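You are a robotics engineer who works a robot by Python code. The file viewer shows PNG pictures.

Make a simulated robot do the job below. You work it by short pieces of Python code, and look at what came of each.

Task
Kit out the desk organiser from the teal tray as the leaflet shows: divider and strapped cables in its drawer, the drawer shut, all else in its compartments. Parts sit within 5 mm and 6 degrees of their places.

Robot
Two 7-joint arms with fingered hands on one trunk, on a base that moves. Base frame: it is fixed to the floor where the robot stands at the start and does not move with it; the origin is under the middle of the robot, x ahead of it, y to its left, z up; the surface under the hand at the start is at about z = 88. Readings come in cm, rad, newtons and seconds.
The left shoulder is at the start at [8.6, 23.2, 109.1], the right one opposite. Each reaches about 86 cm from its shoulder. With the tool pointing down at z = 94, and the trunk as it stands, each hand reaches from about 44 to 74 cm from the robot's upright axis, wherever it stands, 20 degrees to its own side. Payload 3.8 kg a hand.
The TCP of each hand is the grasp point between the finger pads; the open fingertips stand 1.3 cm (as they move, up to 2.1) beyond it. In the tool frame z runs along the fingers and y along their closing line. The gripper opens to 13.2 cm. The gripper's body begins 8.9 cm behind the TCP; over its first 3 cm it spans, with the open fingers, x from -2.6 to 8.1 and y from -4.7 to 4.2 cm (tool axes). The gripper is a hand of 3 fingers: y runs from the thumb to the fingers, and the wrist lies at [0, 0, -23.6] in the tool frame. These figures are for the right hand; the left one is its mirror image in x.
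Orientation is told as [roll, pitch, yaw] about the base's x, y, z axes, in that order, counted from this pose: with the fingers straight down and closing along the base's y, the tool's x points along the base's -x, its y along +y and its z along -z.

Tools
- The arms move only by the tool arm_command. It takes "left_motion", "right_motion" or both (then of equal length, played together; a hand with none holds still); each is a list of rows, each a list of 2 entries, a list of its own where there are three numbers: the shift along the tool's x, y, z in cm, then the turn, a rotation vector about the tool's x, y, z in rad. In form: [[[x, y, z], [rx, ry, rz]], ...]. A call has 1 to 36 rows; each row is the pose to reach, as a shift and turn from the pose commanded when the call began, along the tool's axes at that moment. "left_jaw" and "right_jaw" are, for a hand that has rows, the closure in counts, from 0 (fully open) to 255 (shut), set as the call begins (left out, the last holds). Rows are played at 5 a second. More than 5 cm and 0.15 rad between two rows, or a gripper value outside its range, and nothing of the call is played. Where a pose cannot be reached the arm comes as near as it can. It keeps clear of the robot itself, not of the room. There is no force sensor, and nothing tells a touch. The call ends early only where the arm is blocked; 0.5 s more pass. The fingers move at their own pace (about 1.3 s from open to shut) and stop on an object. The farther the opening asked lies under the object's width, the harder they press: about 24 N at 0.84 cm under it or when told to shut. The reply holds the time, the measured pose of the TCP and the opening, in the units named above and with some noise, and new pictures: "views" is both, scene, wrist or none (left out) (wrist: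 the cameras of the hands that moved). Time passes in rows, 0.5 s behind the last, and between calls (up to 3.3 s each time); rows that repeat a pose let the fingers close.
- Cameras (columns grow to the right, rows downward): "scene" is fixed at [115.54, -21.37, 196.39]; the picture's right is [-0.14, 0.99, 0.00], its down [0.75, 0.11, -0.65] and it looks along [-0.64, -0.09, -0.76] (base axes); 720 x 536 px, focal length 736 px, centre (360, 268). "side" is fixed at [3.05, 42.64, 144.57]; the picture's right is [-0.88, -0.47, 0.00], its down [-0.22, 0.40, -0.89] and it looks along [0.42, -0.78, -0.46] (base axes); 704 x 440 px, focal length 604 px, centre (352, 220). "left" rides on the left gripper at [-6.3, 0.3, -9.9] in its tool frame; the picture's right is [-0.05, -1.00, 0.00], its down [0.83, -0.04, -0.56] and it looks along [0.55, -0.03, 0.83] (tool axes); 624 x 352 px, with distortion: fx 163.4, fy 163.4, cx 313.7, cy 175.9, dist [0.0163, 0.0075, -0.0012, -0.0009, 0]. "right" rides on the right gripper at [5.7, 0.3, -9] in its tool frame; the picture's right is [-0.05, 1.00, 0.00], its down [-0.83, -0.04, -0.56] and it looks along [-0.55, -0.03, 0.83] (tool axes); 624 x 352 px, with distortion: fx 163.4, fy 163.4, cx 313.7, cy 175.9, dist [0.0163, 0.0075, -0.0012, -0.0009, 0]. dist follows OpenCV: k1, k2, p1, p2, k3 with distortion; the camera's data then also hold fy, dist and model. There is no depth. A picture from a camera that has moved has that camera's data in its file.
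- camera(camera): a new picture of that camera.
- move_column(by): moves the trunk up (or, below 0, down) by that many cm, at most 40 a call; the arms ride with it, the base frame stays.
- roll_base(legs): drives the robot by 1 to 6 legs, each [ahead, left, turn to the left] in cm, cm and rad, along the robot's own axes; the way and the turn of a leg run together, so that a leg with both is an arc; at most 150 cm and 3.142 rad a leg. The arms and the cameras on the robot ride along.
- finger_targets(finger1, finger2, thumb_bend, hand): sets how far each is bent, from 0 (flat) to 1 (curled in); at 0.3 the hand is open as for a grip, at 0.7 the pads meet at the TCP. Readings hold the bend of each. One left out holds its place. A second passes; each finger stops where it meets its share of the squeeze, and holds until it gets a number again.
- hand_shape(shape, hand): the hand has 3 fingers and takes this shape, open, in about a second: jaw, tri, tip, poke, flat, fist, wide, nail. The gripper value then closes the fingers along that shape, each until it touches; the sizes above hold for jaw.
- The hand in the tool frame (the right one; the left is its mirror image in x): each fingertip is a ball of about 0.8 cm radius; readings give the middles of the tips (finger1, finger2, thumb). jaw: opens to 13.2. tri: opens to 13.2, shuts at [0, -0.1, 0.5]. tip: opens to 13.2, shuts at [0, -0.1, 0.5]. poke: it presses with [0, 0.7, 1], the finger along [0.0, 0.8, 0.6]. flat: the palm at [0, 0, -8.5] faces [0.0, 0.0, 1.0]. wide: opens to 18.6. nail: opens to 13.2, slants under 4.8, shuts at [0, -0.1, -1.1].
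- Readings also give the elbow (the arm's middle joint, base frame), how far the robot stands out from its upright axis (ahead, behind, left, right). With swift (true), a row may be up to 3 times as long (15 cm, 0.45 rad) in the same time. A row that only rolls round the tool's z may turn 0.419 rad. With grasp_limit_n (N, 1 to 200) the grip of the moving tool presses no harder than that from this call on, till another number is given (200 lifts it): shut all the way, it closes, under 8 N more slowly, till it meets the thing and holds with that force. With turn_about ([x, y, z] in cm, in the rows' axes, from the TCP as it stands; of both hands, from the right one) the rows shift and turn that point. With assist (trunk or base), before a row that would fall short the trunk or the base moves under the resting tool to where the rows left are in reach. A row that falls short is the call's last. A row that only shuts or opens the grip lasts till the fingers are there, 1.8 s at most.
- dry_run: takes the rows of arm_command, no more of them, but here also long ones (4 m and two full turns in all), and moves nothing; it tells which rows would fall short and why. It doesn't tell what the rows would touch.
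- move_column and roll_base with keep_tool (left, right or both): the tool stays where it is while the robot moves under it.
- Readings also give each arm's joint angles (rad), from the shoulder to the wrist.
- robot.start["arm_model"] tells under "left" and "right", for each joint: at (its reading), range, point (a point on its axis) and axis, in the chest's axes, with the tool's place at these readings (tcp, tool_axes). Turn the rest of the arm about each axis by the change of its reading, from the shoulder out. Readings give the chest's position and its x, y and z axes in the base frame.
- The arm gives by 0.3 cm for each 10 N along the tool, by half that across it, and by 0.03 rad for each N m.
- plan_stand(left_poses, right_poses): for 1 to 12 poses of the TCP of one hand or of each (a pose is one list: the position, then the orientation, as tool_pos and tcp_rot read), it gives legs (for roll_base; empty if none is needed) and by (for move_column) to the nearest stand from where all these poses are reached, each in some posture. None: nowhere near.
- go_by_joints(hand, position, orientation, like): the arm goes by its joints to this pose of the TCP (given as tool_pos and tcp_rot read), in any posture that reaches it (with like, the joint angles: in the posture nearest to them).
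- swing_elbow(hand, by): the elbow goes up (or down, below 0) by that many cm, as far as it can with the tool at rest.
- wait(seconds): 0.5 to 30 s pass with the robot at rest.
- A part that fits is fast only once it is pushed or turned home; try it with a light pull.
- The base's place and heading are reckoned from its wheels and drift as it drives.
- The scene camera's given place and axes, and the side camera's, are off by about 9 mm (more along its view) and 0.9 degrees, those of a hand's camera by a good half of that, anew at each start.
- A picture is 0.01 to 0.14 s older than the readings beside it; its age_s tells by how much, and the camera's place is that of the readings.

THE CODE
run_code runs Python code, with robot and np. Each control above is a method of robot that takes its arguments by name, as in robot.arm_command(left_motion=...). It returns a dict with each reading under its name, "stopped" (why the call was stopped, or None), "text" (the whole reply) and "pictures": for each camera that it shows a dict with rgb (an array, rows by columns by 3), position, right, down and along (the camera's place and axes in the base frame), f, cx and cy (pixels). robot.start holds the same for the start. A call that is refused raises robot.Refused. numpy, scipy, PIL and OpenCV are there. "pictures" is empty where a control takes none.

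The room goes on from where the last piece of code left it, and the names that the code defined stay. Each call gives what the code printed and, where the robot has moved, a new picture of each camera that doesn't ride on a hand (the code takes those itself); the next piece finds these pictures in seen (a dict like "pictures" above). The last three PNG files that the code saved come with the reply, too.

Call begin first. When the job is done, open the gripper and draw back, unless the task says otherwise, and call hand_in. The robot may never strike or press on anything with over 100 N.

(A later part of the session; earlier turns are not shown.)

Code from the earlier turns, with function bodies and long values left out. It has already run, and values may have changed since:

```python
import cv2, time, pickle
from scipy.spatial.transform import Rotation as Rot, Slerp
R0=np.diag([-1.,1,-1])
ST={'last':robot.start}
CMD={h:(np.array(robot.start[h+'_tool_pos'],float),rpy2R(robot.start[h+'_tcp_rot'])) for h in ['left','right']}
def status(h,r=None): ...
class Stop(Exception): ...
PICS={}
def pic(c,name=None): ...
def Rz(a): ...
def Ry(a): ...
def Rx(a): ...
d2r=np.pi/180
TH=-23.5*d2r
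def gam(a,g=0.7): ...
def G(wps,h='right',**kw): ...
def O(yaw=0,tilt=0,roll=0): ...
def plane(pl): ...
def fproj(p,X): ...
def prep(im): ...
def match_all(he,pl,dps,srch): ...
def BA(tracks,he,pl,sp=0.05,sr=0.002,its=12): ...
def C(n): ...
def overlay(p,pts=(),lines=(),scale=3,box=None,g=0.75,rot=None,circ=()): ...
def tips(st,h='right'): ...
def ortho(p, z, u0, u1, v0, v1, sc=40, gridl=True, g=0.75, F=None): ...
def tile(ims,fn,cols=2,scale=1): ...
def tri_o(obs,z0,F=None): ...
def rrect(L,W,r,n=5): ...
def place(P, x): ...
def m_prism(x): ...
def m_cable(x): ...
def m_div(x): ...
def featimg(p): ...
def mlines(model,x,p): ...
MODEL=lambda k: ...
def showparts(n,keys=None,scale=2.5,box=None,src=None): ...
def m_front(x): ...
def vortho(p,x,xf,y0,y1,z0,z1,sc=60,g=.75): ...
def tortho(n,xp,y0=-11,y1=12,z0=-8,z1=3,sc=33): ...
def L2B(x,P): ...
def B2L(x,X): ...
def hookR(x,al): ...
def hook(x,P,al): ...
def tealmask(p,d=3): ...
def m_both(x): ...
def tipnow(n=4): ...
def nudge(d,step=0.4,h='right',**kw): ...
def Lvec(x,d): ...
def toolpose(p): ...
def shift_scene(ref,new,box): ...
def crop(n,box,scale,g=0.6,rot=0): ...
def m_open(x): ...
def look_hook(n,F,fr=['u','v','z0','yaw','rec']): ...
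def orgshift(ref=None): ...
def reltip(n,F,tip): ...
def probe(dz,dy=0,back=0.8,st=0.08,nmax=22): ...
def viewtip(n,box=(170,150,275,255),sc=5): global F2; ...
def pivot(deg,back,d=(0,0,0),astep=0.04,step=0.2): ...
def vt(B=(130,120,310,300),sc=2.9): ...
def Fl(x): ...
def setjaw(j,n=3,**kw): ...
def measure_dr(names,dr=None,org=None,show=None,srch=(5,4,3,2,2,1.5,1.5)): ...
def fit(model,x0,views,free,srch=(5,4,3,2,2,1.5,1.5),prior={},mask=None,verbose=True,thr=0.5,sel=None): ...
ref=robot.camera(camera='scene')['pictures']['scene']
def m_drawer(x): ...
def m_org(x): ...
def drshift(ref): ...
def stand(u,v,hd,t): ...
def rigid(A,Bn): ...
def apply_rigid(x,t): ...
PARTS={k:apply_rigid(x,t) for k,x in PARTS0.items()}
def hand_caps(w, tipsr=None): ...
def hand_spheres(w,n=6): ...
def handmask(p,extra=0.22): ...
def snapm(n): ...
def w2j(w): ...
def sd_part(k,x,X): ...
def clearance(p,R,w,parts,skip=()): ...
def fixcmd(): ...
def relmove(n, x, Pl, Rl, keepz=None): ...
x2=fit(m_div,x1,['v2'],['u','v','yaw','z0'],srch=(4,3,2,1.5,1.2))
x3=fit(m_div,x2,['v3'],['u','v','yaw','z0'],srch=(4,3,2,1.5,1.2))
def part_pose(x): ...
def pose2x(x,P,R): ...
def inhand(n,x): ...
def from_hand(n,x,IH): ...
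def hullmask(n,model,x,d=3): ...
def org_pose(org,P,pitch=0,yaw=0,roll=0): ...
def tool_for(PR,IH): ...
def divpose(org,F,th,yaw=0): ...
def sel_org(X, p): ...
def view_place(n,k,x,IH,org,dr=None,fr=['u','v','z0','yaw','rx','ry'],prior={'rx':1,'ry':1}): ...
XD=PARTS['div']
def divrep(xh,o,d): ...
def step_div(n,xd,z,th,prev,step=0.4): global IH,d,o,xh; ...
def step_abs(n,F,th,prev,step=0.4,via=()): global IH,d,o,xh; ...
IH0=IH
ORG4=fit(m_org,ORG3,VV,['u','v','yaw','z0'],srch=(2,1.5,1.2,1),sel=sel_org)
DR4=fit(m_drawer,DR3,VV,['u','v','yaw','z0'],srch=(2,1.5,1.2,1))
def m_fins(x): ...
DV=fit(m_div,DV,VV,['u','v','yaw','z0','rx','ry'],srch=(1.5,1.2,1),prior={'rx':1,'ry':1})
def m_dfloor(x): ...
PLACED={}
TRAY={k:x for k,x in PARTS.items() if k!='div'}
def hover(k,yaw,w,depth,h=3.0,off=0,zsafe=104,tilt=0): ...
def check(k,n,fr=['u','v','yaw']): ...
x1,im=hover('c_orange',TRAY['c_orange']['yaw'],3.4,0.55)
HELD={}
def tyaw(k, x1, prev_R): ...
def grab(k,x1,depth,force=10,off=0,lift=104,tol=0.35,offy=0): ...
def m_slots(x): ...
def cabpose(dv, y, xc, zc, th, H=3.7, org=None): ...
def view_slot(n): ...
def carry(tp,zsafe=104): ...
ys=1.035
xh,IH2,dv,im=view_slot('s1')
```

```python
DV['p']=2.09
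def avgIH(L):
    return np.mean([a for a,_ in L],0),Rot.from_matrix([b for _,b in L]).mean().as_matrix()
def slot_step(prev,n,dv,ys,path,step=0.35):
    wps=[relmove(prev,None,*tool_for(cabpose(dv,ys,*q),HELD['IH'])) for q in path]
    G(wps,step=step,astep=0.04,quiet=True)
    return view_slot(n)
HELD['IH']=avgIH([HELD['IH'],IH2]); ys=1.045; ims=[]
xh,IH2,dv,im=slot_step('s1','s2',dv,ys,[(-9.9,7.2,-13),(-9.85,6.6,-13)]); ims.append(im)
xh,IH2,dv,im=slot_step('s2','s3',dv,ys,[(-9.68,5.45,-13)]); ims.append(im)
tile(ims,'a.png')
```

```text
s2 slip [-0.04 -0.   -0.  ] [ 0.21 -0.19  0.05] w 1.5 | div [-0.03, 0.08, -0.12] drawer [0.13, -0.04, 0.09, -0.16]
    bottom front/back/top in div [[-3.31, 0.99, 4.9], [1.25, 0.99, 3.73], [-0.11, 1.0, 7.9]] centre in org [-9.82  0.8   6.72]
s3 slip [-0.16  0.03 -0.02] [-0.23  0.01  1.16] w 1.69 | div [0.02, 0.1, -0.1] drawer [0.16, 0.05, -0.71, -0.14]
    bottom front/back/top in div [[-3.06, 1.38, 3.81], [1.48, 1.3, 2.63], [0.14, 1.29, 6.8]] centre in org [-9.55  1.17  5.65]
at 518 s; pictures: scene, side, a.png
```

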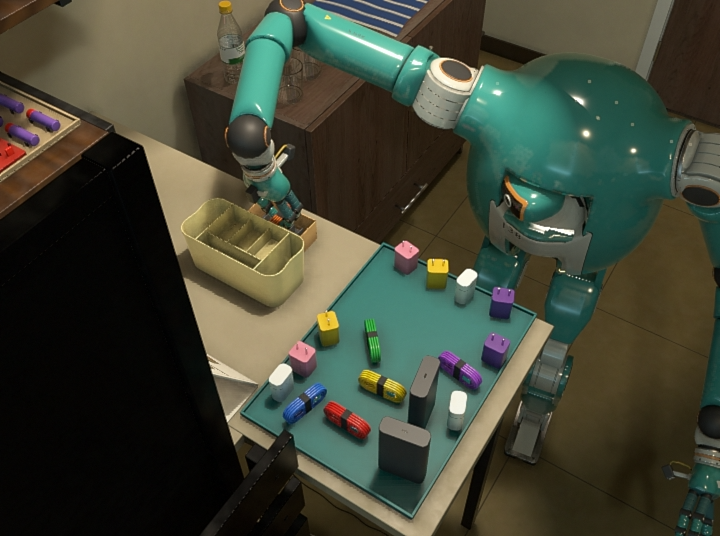

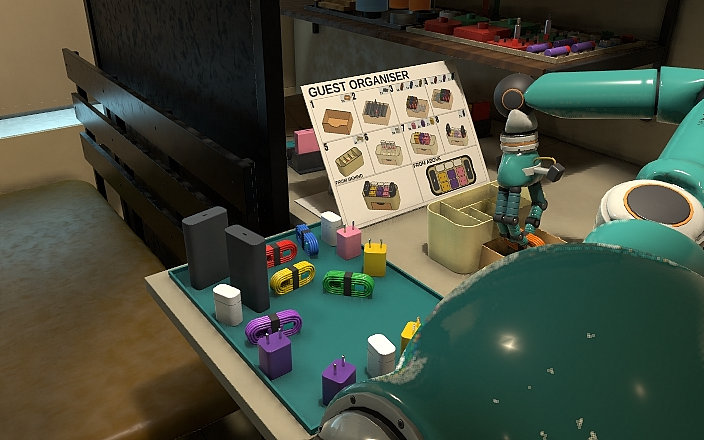

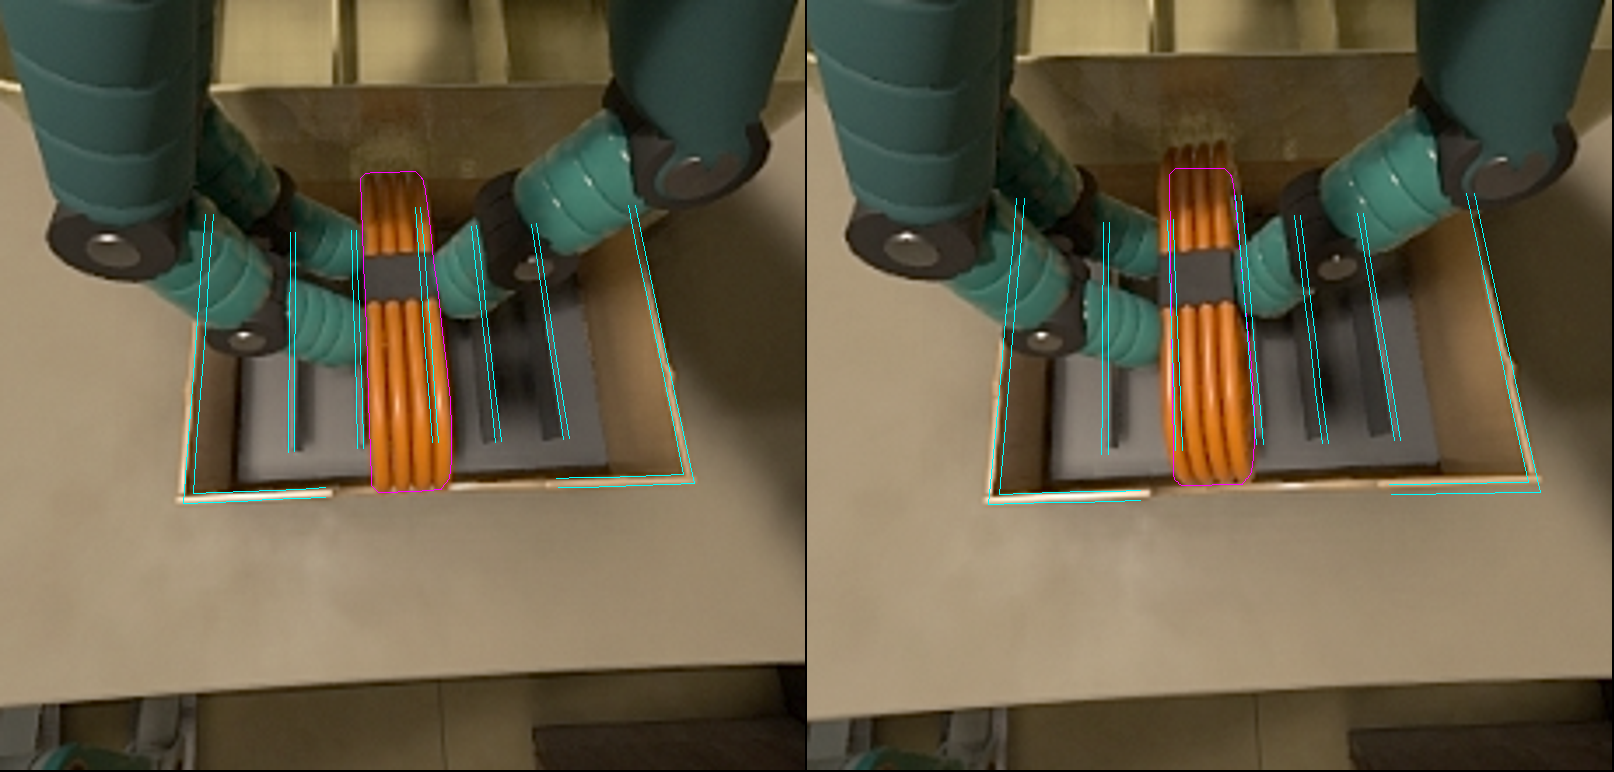

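```python
n='s3'; p=PICS[n]; m_env=p['mask']; p['mask']=handmask(p)
best=[]
for ry in (0,-10,-20):
    x0=from_hand(n,HELD['x'],HELD['IH']); P,R=part_pose(x0); top=P+R@[0,0,3.2]; R2=R@Ry(ry*d2r); x0=pose2x(x0,top-R2@[0,0,3.2]+[0,0,0.3*(ry!=0)],R2)
    xh=fit(m_cable,x0,[n],['u','v','z0','yaw','rx','ry'],srch=(6,4,3,2,1.5,1.2),prior={'z0':0.5,'rx':4,'ry':8})
    print(B2L(dv,L2B(xh,[[-2.35,0,0],[2.35,0,0],[0,0,3.7]])).round(2).tolist(),B2L(ORG4,L2B(xh,[0,0,1.85])))
s2=pic('side'); s1=pic('scene')
tile([overlay(C(n),lines=mlines(m_cable,xh,C(n)),scale=5,box=(240,120,400,280)),overlay(s2,scale=10,box=(480,195,560,275),g=0.6),overlay(C('s3'),scale=5,box=(240,120,400,280),g=0.5),overlay(s1,scale=10,box=(240,175,320,255),g=0.6)],'a.png')
print(orgshift(ref))
```

```text
{'u': 38.47, 'v': -39.29, 'z0': 92.03, 'yaw': -0.08, 'rx': 0.74, 'ry': 7.64} n 123 med 0.36 sd [0.1  0.11 0.15 0.42 1.88 2.83]
[[-2.91, 1.42, 3.77], [1.73, 1.53, 3.02], [0.01, 1.43, 7.05]] [-9.52  1.31  5.86]
{'u': 38.66, 'v': -39.25, 'z0': 92.38, 'yaw': -0.13, 'rx': 1.07, 'ry': 2.78} n 117 med 0.34 sd [0.13 0.04 0.21 0.38 0.95 3.67]
[[-2.74, 1.47, 3.92], [1.95, 1.58, 3.56], [-0.11, 1.45, 7.43]] [-9.5   1.34  6.23]
{'u': 39.08, 'v': -39.15, 'z0': 91.95, 'yaw': -1.51, 'rx': 6.34, 'ry': -11.39} n 138 med 0.37 sd [0.09 0.03 0.1  0.31 0.75 3.52]
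[[-2.31, 1.64, 2.9], [2.32, 1.63, 3.69], [-0.62, 1.21, 6.92]] [-9.54  1.27  5.75]
[-0.95  0.44 -0.55  0.4 ]
at 518 s; pictures: a.png
```

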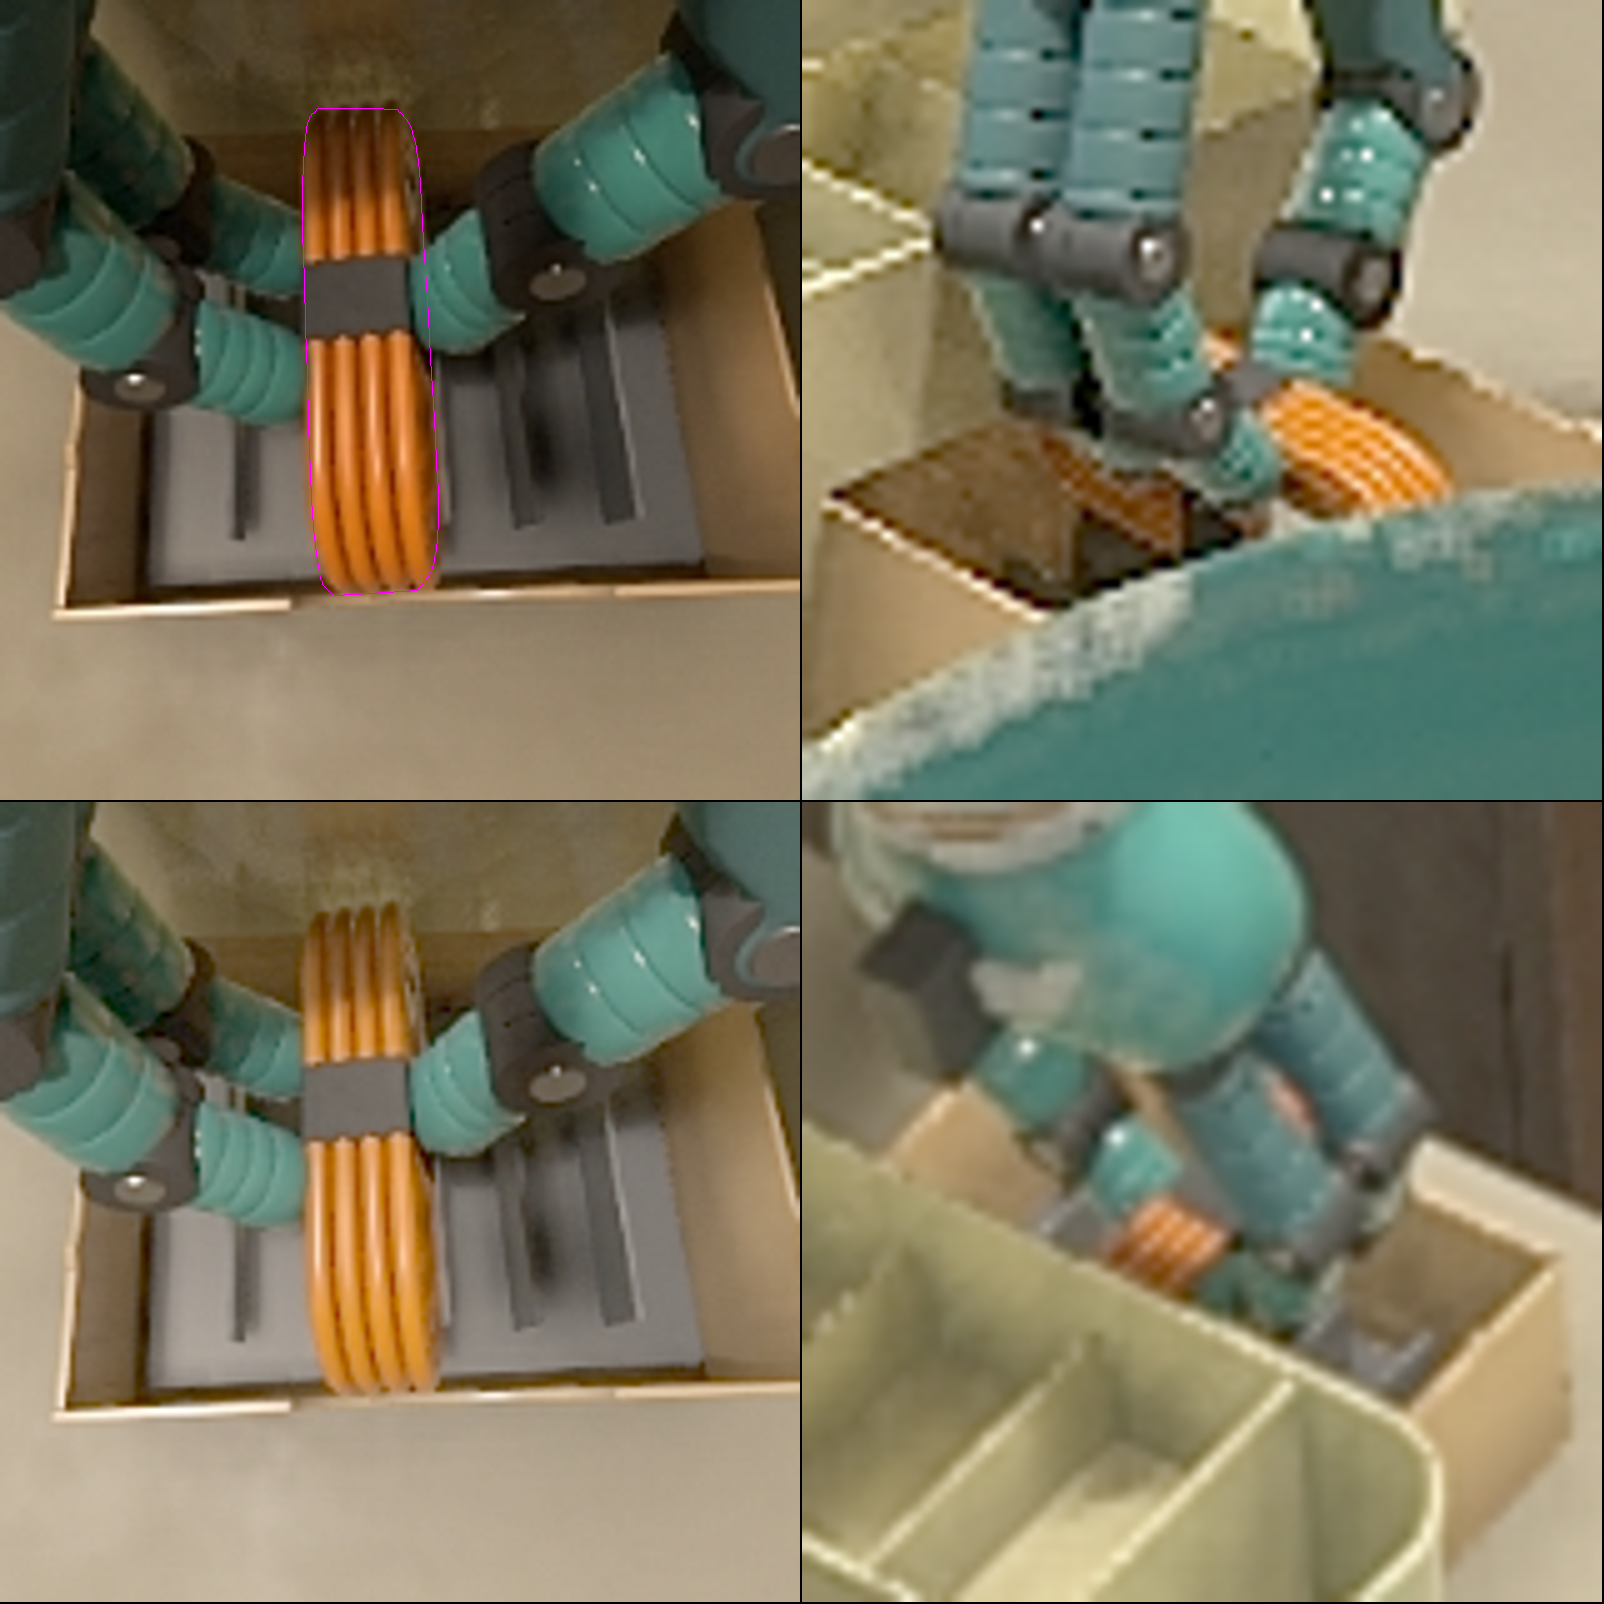

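```python
import inspect
p=snapm('t0')
crop('t0',(200,90,430,330),4.5,g=0.7).save('a.png')
s=robot.camera(camera='scene')['pictures']['scene']
crop(s,(150,170,350,340),5,g=0.8).save('b.png')
s2=robot.camera(camera='side')['pictures']['side']
crop(s2,(0,0,704,440),1.6,g=0.8).save('c.png')
print(status('right'))
```

```text
right t=518.7 pos [ 19.79 -51.8   95.42] err [0.1  0.16 0.13] rot_err [0.002, -0.004, -0.0] w 1.69 q [2.086, 1.962, -1.77, 1.974, 1.901, -1.63, -1.089] elb [-5.45, -52.82, 122.02] stopped None
at 519 s; pictures: scene, side, a.png, b.png, c.png
```

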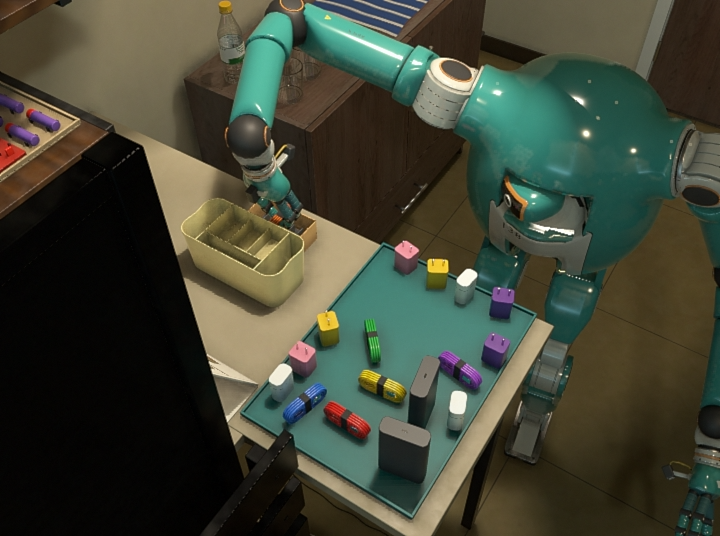

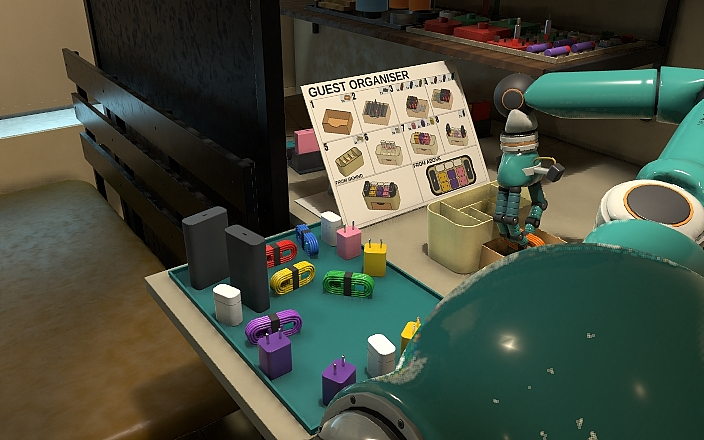

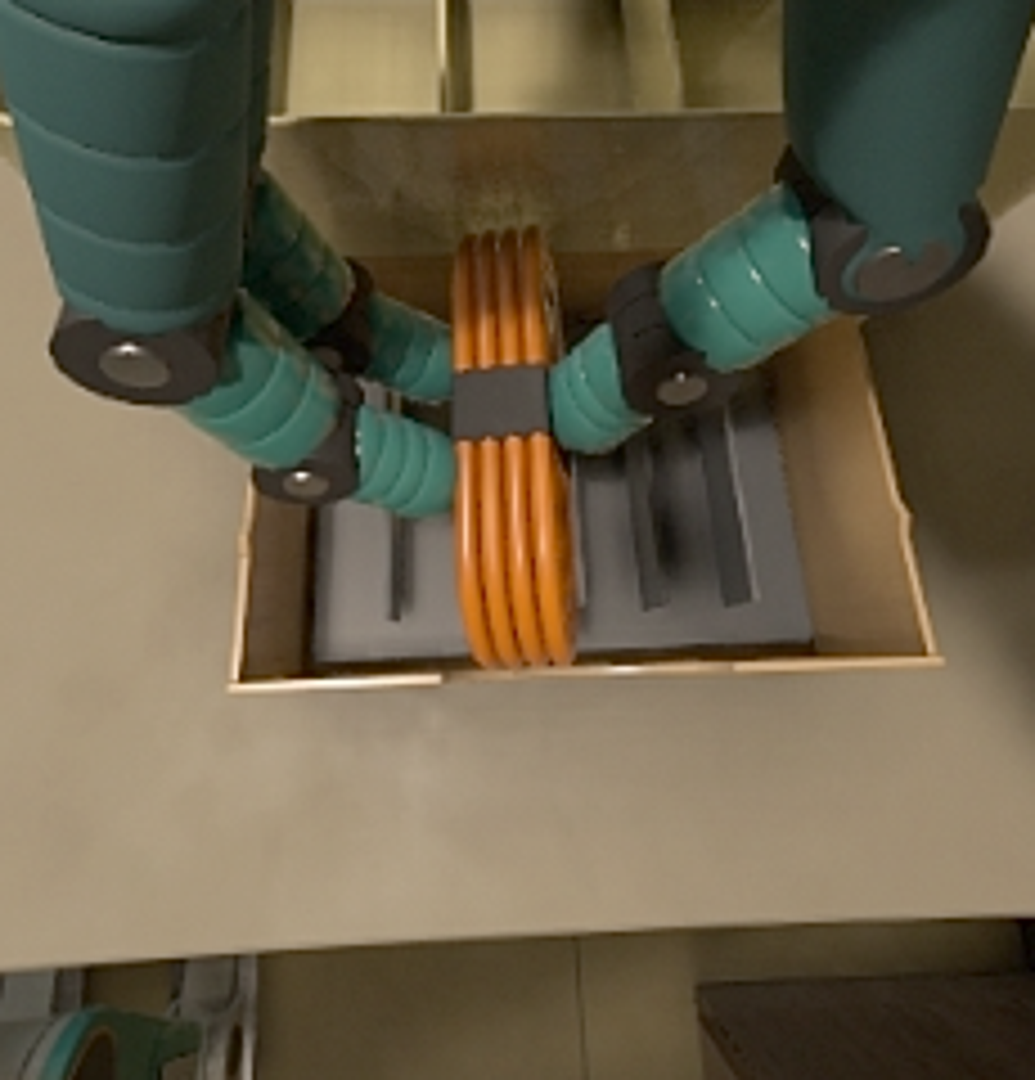

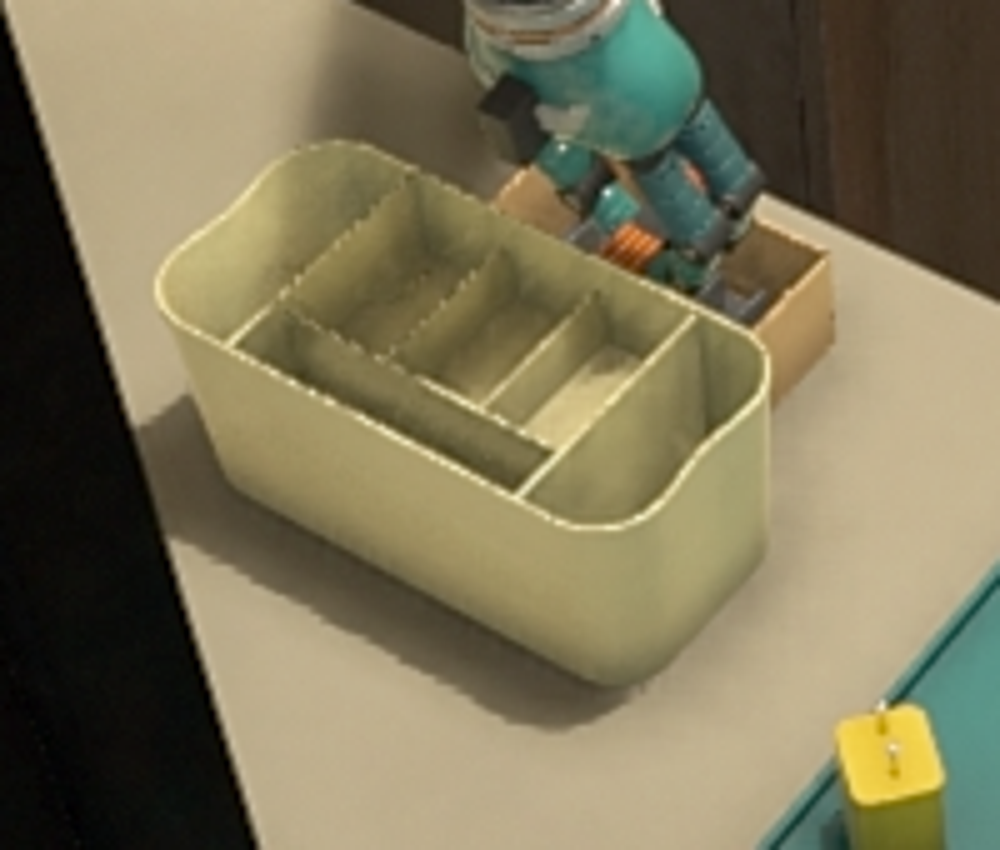

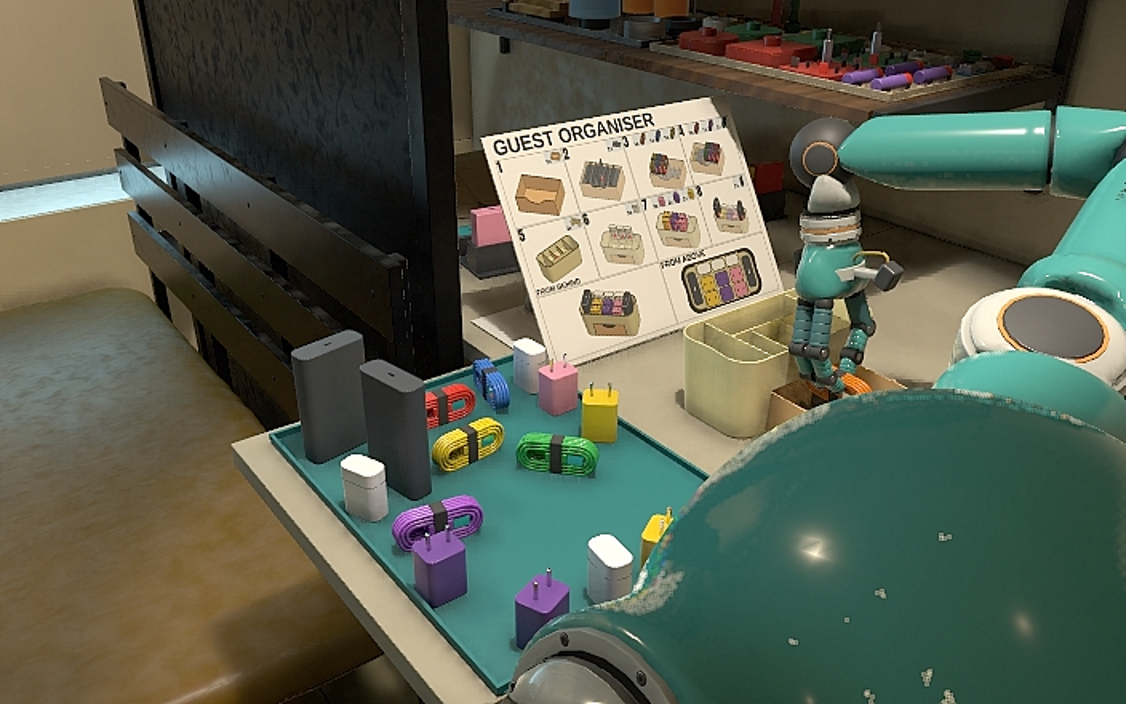

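```python
print(orgshift())
nudge(Lvec(ORG4,[-0.35,0,0.9]),0.25); p=snapm('t1')
nudge(Lvec(ORG4,[-0.3,0,3.0]),0.6); p=snapm('t2')
print(orgshift())
tile([crop(n,(200,90,430,330),3,g=0.7) for n in ['s2','t0','t1','t2']],'a.png')
print(status('right')); print([k for k in PICS][-14:])
```

```text
[-1.9   1.47 -1.65  1.7 ]
[-1.98  1.51 -1.61  1.71]
right t=522.4 pos [ 19.31 -51.76  98.94] err [ 0.2  -0.08 -0.25] rot_err [0.001, -0.003, -0.0] w 1.47 q [2.122, 1.988, -1.693, 1.969, 1.937, -1.742, -1.08] elb [-5.71, -52.39, 122.44] stopped None
['v7', 'v8', 'v9', 'v10', 'v11', 'v12', 'v13', 'c_orange_h', 'c_orange_g', 'c_orange_l', 's1', 's2', 's3', 't0']
at 522 s; pictures: scene, side, a.png
```

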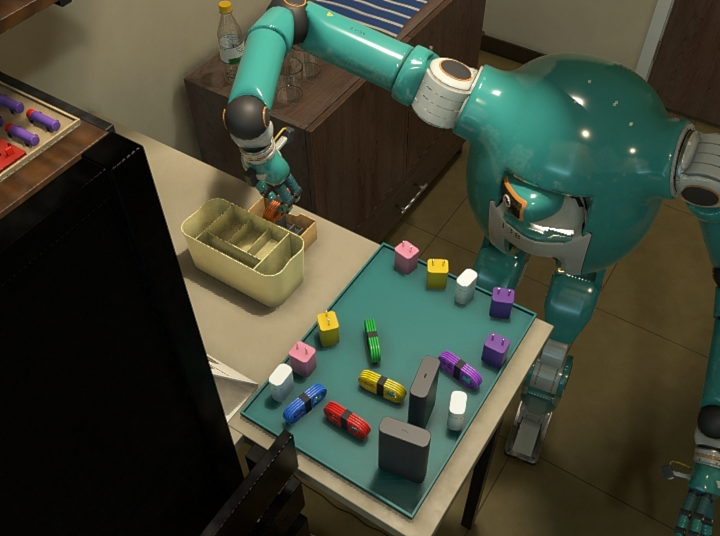

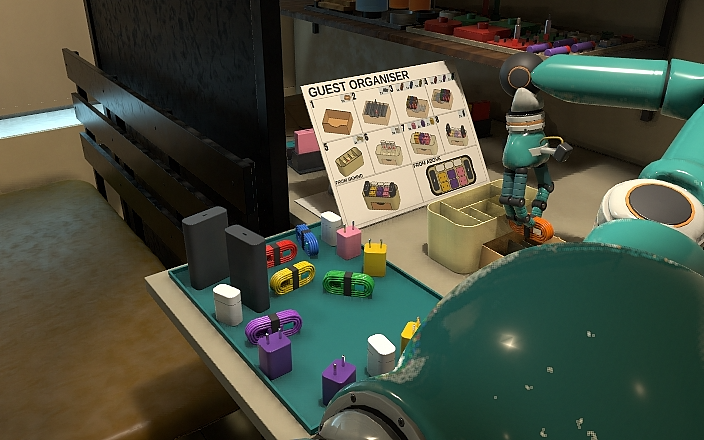

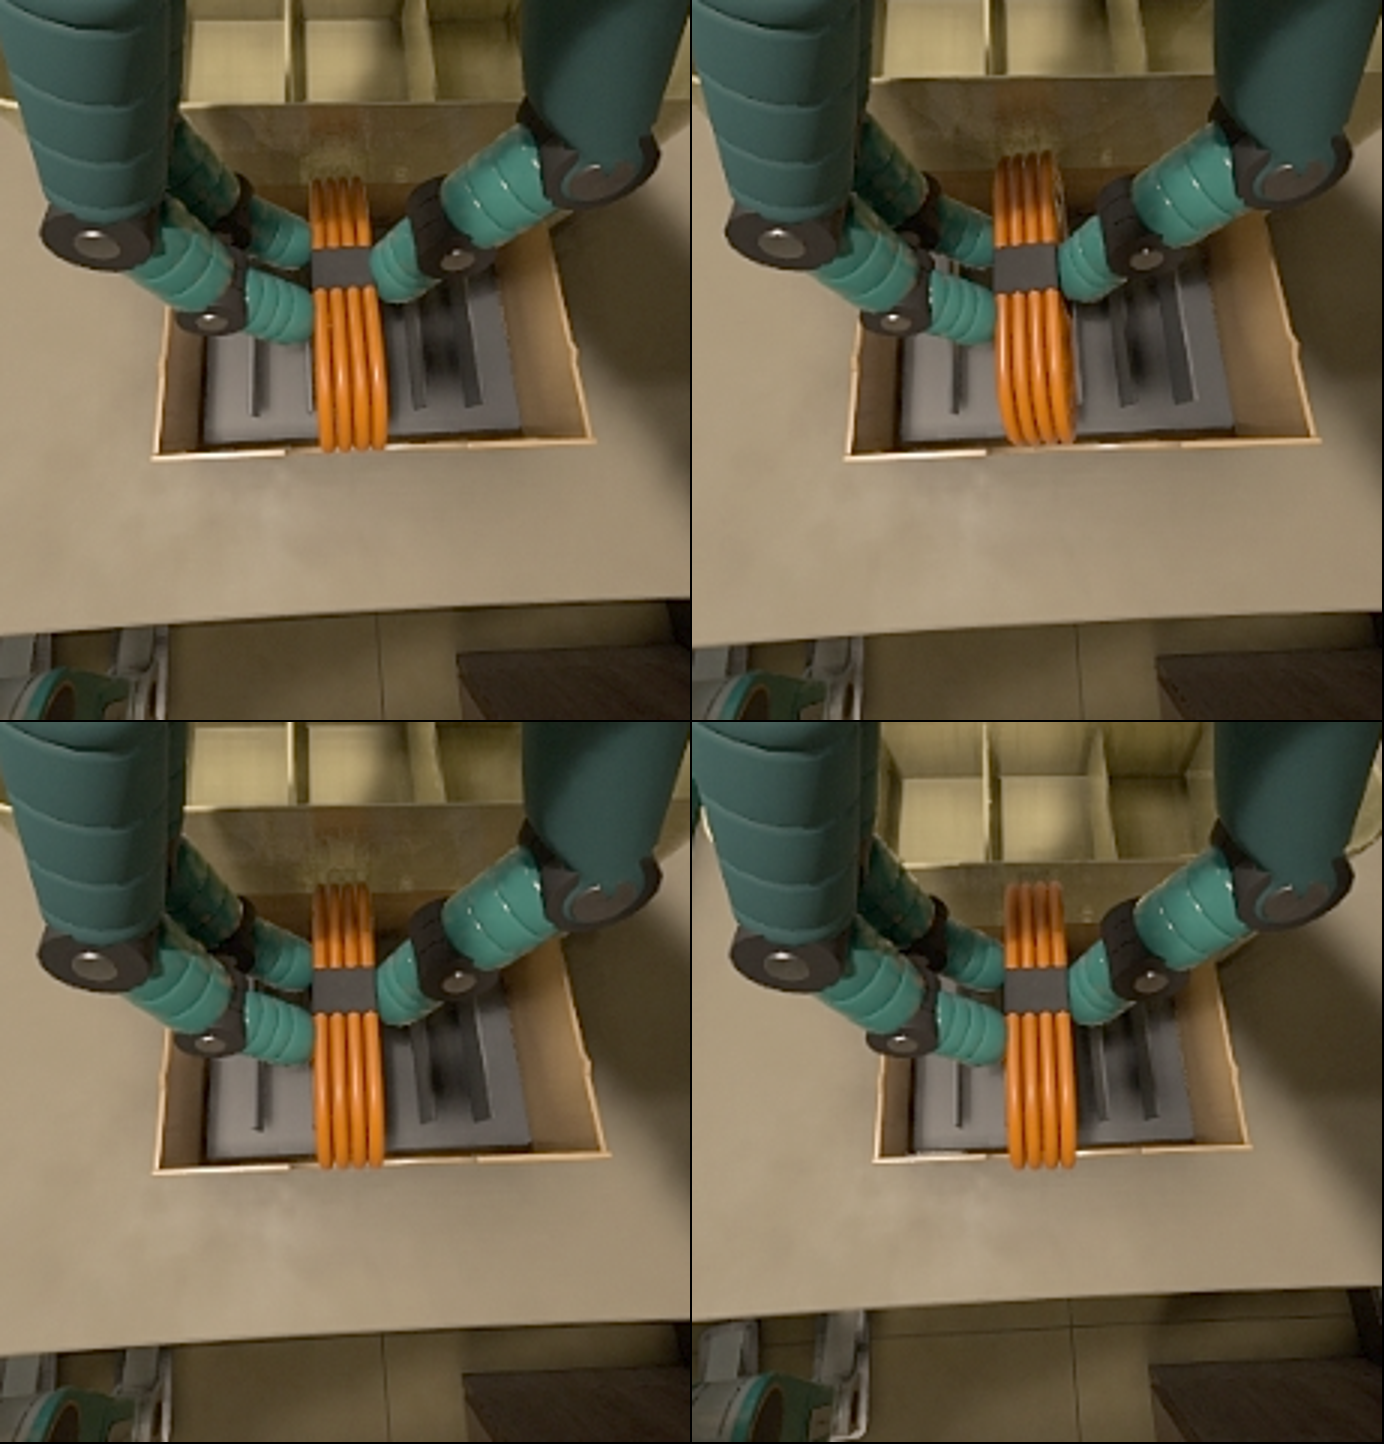

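```python
def stad(s,L=8.4,H=3.7,d=0.2):
    # point on the stadium line, s = arc length from the top middle (+ = far end)
    r=H/2-d; a=L/2-H/2; s=np.asarray(s,float); t=np.maximum(np.abs(s)-a,0)/r
    return np.sign(s)*(np.minimum(np.abs(s),a)+r*np.sin(t)), H/2+r*np.cos(t)
def unroll(n,x,ss=np.arange(-4.6,4.0,0.05),ys=np.arange(1.2,-1.2,-0.02),d=0.12):
    p=C(n); X,Z=stad(ss,x['L'],x['H'],d); P=np.stack(np.broadcast_arrays(X[:,None],ys[None,:],Z[:,None]),-1).reshape(-1,3)
    uv=fproj(p,place(P,x))[0].reshape(len(ss),len(ys),2).astype(np.float32)
    return cv2.remap(p['rgb'].astype(np.float32),uv[...,0],uv[...,1],cv2.INTER_CUBIC)
xs={}
x0=HELD['x']
for n in ['c_orange_h','c_orange_g']:
    xs[n]=fit(m_cable,x0,[n],['u','v','yaw'],srch=(3,2,1.5,1.2),verbose=False)
for n in ['c_orange_l','s1','s2','t2']:
    PICS[n]['mask']=handmask(PICS[n])
    xs[n]=fit(m_cable,from_hand(n,x0,HELD['IH']),[n],['u','v','z0','yaw','rx','ry'],srch=(5,4,3,2,1.5,1.2),verbose=False,prior={'z0':0.3,'rx':3,'ry':10})
ims=[]
for n,x in xs.items():
    IH=inhand(n,x); print(n,IH[0],Rot.from_matrix(R0@IH[1]).as_rotvec()/d2r)
    a=np.clip(unroll(n,x)[::-1],0,255).astype(np.uint8); a=cv2.resize(gam(a,0.75),(240,860))
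    for y in (-0.82,-0.41,0,0.41,0.82): a[::6,int((1.2-y)*100+1)]=(0,255,255)
    ims.append(a)
tile(ims,'a.png',cols=6)
```

```text
c_orange_h [0.16 0.16 6.61] [-0.3   0.06 -0.17]
c_orange_g [ 0.03 -0.02  3.61] [ 0.22 -0.1   0.02]
c_orange_l [0.03 0.17 3.68] [0.74 0.61 0.31]
s1 [-0.03  0.06  3.74] [-0.47  1.02 -0.89]
s2 [-0.22  0.15  3.84] [ 1.04 -3.36  0.02]
t2 [-0.54  0.09  3.58] [ 1.57 -9.16 -1.35]
at 522 s; pictures: a.png
```

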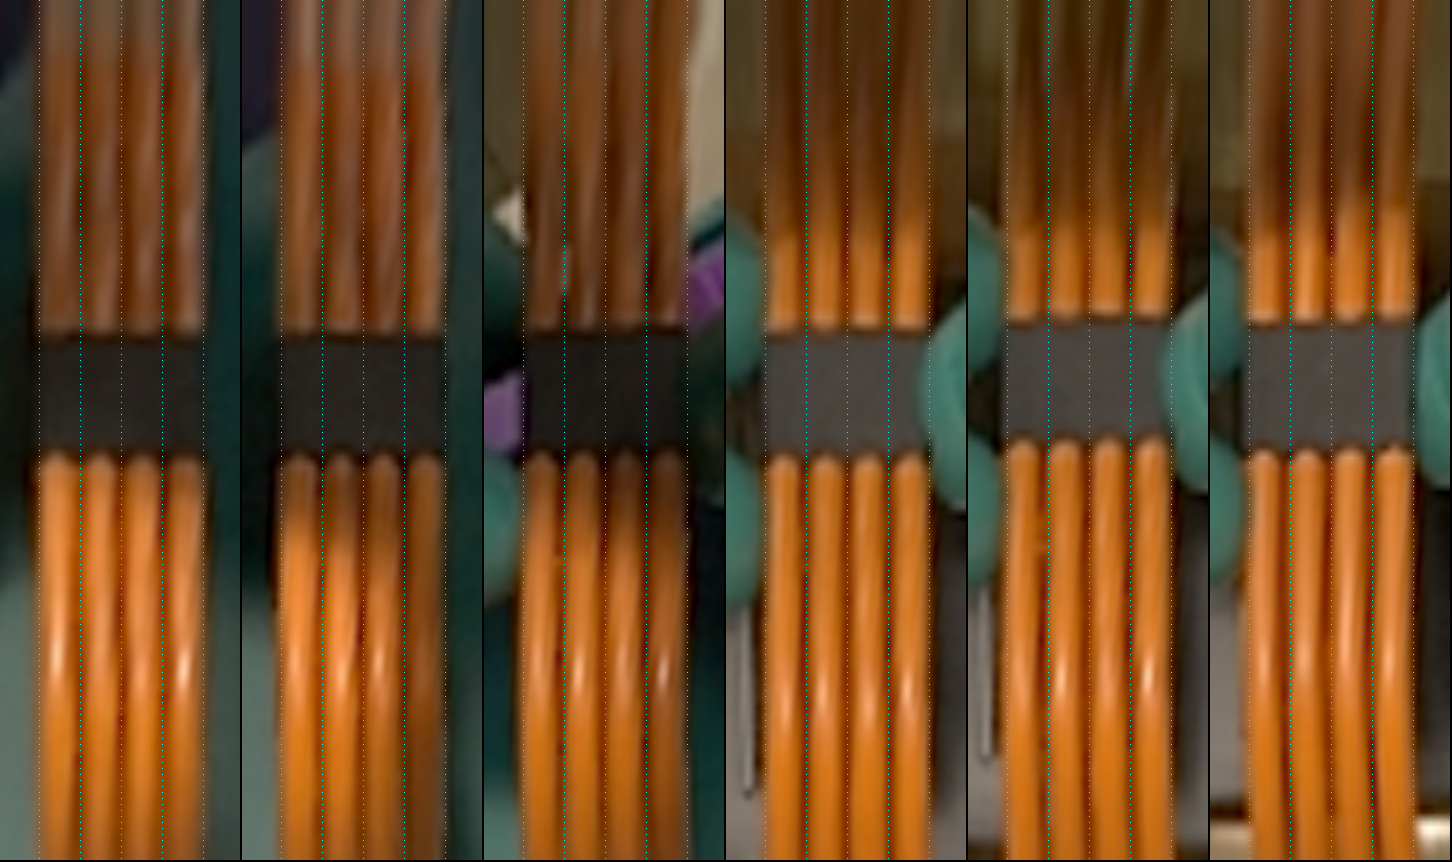

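```python
WP=0.41; STRAP=1.24
def fit_cable(n,x0,free=('u','v','z0','yaw','rx','ry'),iters=5,verbose=False,smax=(-4.9,3.7),chan=None):
    p=C(n); p0=PICS[n]; x=dict(x0); hm=handmask(p0,0.05)
    ss=np.r_[np.arange(smax[0],-0.85,0.1),np.arange(0.9,smax[1],0.1)]; ys=np.arange(-0.615,0.6151,0.0205)[:-1]+0.01025
    g=np.log(p['rgb'].astype(np.float32).max(2)+8)
    col=p['rgb'].astype(np.float32)
    def feats(x):
        X,Z=stad(ss,x['L'],x['H'],0.15); return place(np.c_[X,0*X,Z],x)
    for it in range(iters):
        # outline + strap for x, z, pitch
        def mod(x):
            P,h,l=m_cable(x); n0=len(P); S=place(np.array([[a,b,x['H']+0.01] for a in(STRAP/2,-STRAP/2) for b in(0.55,-0.55)]),x)
            return np.vstack([P,S]),True,[[n0,n0+1],[n0+2,n0+3]]
        m0=p0.get('mask'); p0['mask']=handmask(p0)
        fr=[k for k in free]
        if it==0: x=fit(mod,x,[n],fr,srch=(4,3,2,1.5),verbose=False,prior={'z0':0.3,'rx':2,'ry':6,'yaw':2})
        else:
            # move only in the cable's own plane
            P0,Rp=part_pose(x); xb=dict(x)
            def mod2(y):
                R=Rp@Ry(y['c']*d2r); return mod(pose2x(xb,P0+Rp@[y['a'],0,y['b']+xb['H']]-R@[0,0,xb['H']],R))
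            if 'z0' in free:
                y=fit(mod2,dict(a=0,b=0,c=0),[n],['a','b','c'],srch=(1.5,1.2),verbose=False,prior={'a':1,'b':0.3,'c':6})
                R=Rp@Ry(y['c']*d2r); x=pose2x(xb,P0+Rp@[y['a'],0,y['b']+xb['H']]-R@[0,0,xb['H']],R)
        p0['mask']=m0
        X,Z=stad(ss,x['L'],x['H'],0.15)
        P=np.stack(np.broadcast_arrays(X[:,None],ys[None,:],Z[:,None]),-1).reshape(-1,3)
        uv=fproj(p,place(P,x))[0].reshape(len(ss),len(ys),2).astype(np.float32)
        a=cv2.remap(g,uv[...,0],uv[...,1],cv2.INTER_CUBIC); a=a-a.mean(1,keepdims=True)
        win=np.minimum(1,(0.615-abs(ys))/0.41)
        a=a-(a*win).sum(1,keepdims=True)/win.sum()
        z=-(a*win*np.exp(2j*np.pi*ys/WP)).sum(1)/win.sum(); dy=np.angle(z)*WP/2/np.pi; amp=np.abs(z)
        w=np.minimum(amp/np.median(amp),1.3)**2
        # visibility: surface must face the camera
        c=B2L(x,p['position']); t=np.maximum(np.abs(ss)-(x['L']-x['H'])/2,0)/(x['H']/2-0.15); nx=np.sign(ss)*np.sin(t); nz=np.cos(t)
        v=np.c_[c[0]-X,c[2]-Z]; cs=(nx*v[:,0]+nz*v[:,1])/np.linalg.norm(v,axis=1); w=w*np.clip(cs/0.5,0,1)
        A=np.c_[np.ones_like(X),X,-(Z-x['H'])]; pr=np.diag([0,0,1e-3 if 'rx' in free else 1e6])
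        ww=w.copy()
        for k in range(5):
            b=np.linalg.solve(A.T@(A*ww[:,None])+pr,A.T@(ww*dy)); ww=w/(1+((dy-A@b)/0.02)**2)
        P0,Rp=part_pose(x); R=Rp@Rz(b[1])@Rx(b[2]); x=pose2x(x,P0+Rp@[0,b[0],x['H']]-R@[0,0,x['H']],R)
    res=dy-A@b; x['_res']=float(np.sqrt((ww*res**2).sum()/ww.sum()))
    if verbose: print(n,'res',round(x['_res'],3),'amp',np.median(amp).round(3))
    return x
def pIH(IH,H=3.7): return f"bottom {IH[0].round(2)} top {(IH[0]+IH[1]@[0,0,H]).round(2)} rot {(Rot.from_matrix(R0@IH[1]).as_rotvec()/d2r).round(1)}"
ims=[]; xs2={}
for n,x in xs.items():
    x=fit_cable(n,x,verbose=True); xs2[n]=x
    print('   ',pIH(inhand(n,x)),'| world rx,ry,z0',round(x['rx'],1),round(x['ry'],1),round(x['z0'],2))
    a=np.clip(unroll(n,x)[::-1],0,255).astype(np.uint8); a=cv2.resize(gam(a,0.75),(240,860))
    for y in (-0.82,-0.41,0,0.41,0.82): a[::6,int((1.2-y)*100)]=(0,255,255)
    ims.append(a)
tile(ims,'a.png',cols=6)
```

```text
c_orange_h res 0.01 amp 0.11
    bottom [0.13 0.12 6.7 ] top [0.16 0.15 3.  ] rot [-0.5 -0.5 -0.7] | world rx,ry,z0 -0.2 -0.5 88.51
c_orange_g res 0.004 amp 0.105
    bottom [-0.02 -0.12  3.74] top [-0.   -0.06  0.04] rot [-0.9 -0.3 -0.7] | world rx,ry,z0 -1.1 -0.2 88.48
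c_orange_l res 0.004 amp 0.127
    bottom [0.04 0.01 3.62] top [ 0.05  0.12 -0.08] rot [-1.6 -0.1 -0.6] | world rx,ry,z0 -1.8 -0.1 100.08
s1 res 0.004 amp 0.127
    bottom [-0.04  0.1   3.73] top [-0.05  0.1   0.03] rot [-0.   0.2 -0.6] | world rx,ry,z0 -0.9 12.8 93.38
s2 res 0.005 amp 0.126
    bottom [-0.08  0.07  3.7 ] top [-0.02  0.14  0.  ] rot [-1.  -0.9 -0.2] | world rx,ry,z0 -1.8 11.7 92.9
t2 res 0.003 amp 0.141
    bottom [-0.5  -0.09  3.28] top [ 0.18  0.06 -0.36] rot [ -2.2 -10.6  -1.9] | world rx,ry,z0 -2.7 2.0 95.77
at 522 s; pictures: a.png
```

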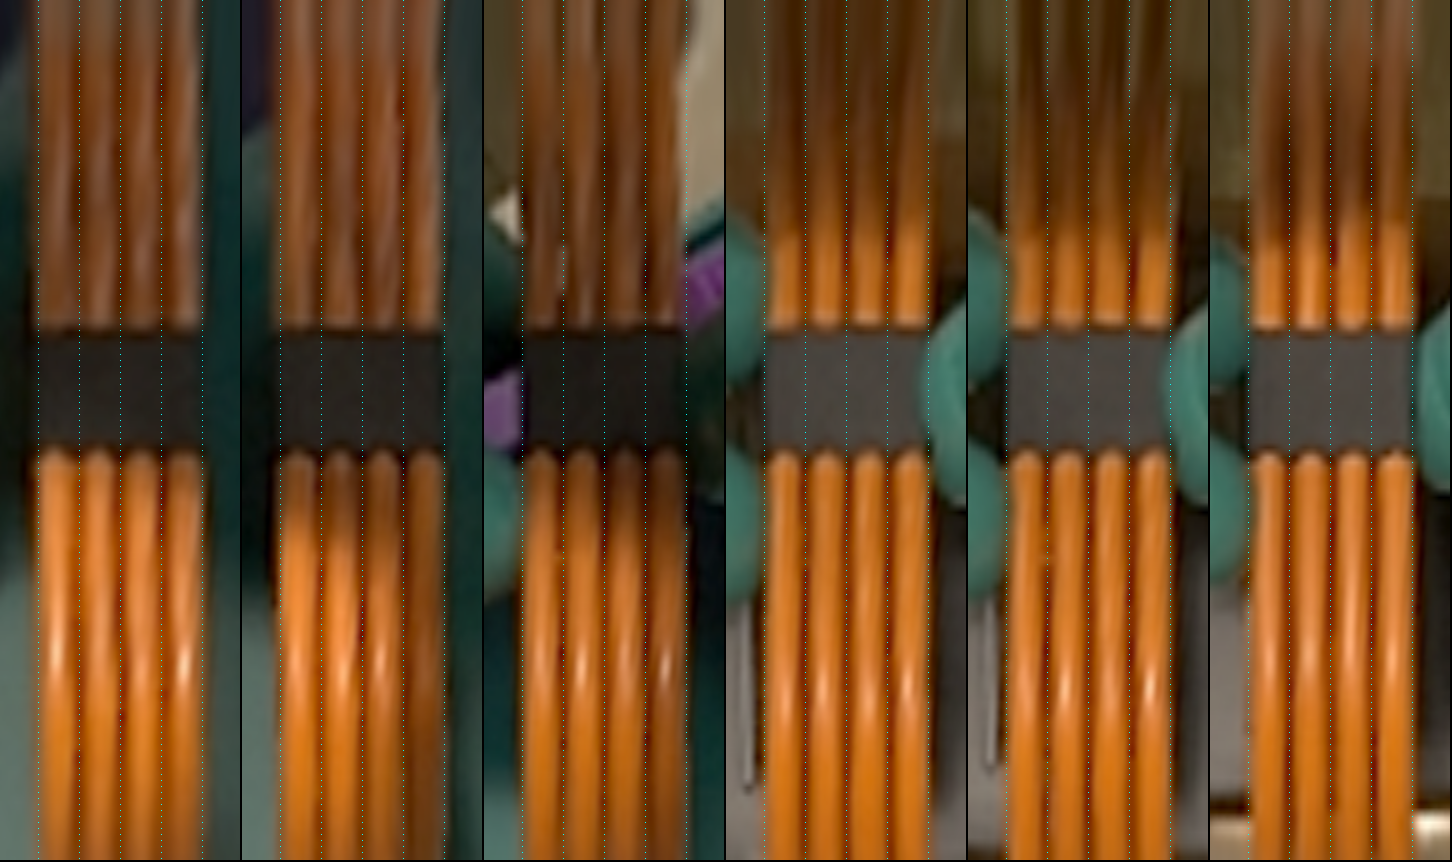

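```python
HELD['IH']=inhand('t2',xs2['t2'])
xt=dict(HELD['x'],u=36.0,v=-27.5,yaw=0,z0=88.0,rx=0,ry=0)
tp=tool_for(part_pose(dict(xt,z0=89.5)),HELD['IH'])
nudge([0,0,3.5],1.0)
carry(tp,102.5)
p=snapm('u1'); x=fit_cable('u1',from_hand('u1',HELD['x'],HELD['IH']),verbose=True); print({k:round(v,2) for k,v in x.items()}); print(pIH(inhand('u1',x)))
overlay(C('u1'),lines=mlines(m_cable,x,C('u1')),scale=2.2).save('a.png'); print(status('right'))
```

```text
u1 res 0.003 amp 0.119
{'L': 8.4, 'W': 1.64, 'H': 3.7, 'z0': np.float64(89.04), 'u': np.float64(36.19), 'v': np.float64(-27.4), 'yaw': np.float64(-0.18), 'ry': np.float64(-0.2), 'rx': np.float64(0.52), '_res': 0.0}
bottom [-0.55 -0.02  3.45] top [ 0.14  0.11 -0.18] rot [ -1.7 -10.7  -2.1]
right t=528.1 pos [ 22.38 -39.77  92.7 ] err [ 0.25 -0.12 -0.11] rot_err [0.0, -0.003, 0.0] w 1.45 q [1.948, 1.836, -1.618, 2.288, 1.913, -1.431, -0.733] elb [-0.9, -53.37, 122.0] stopped None
at 528 s; pictures: scene, side, a.png
```

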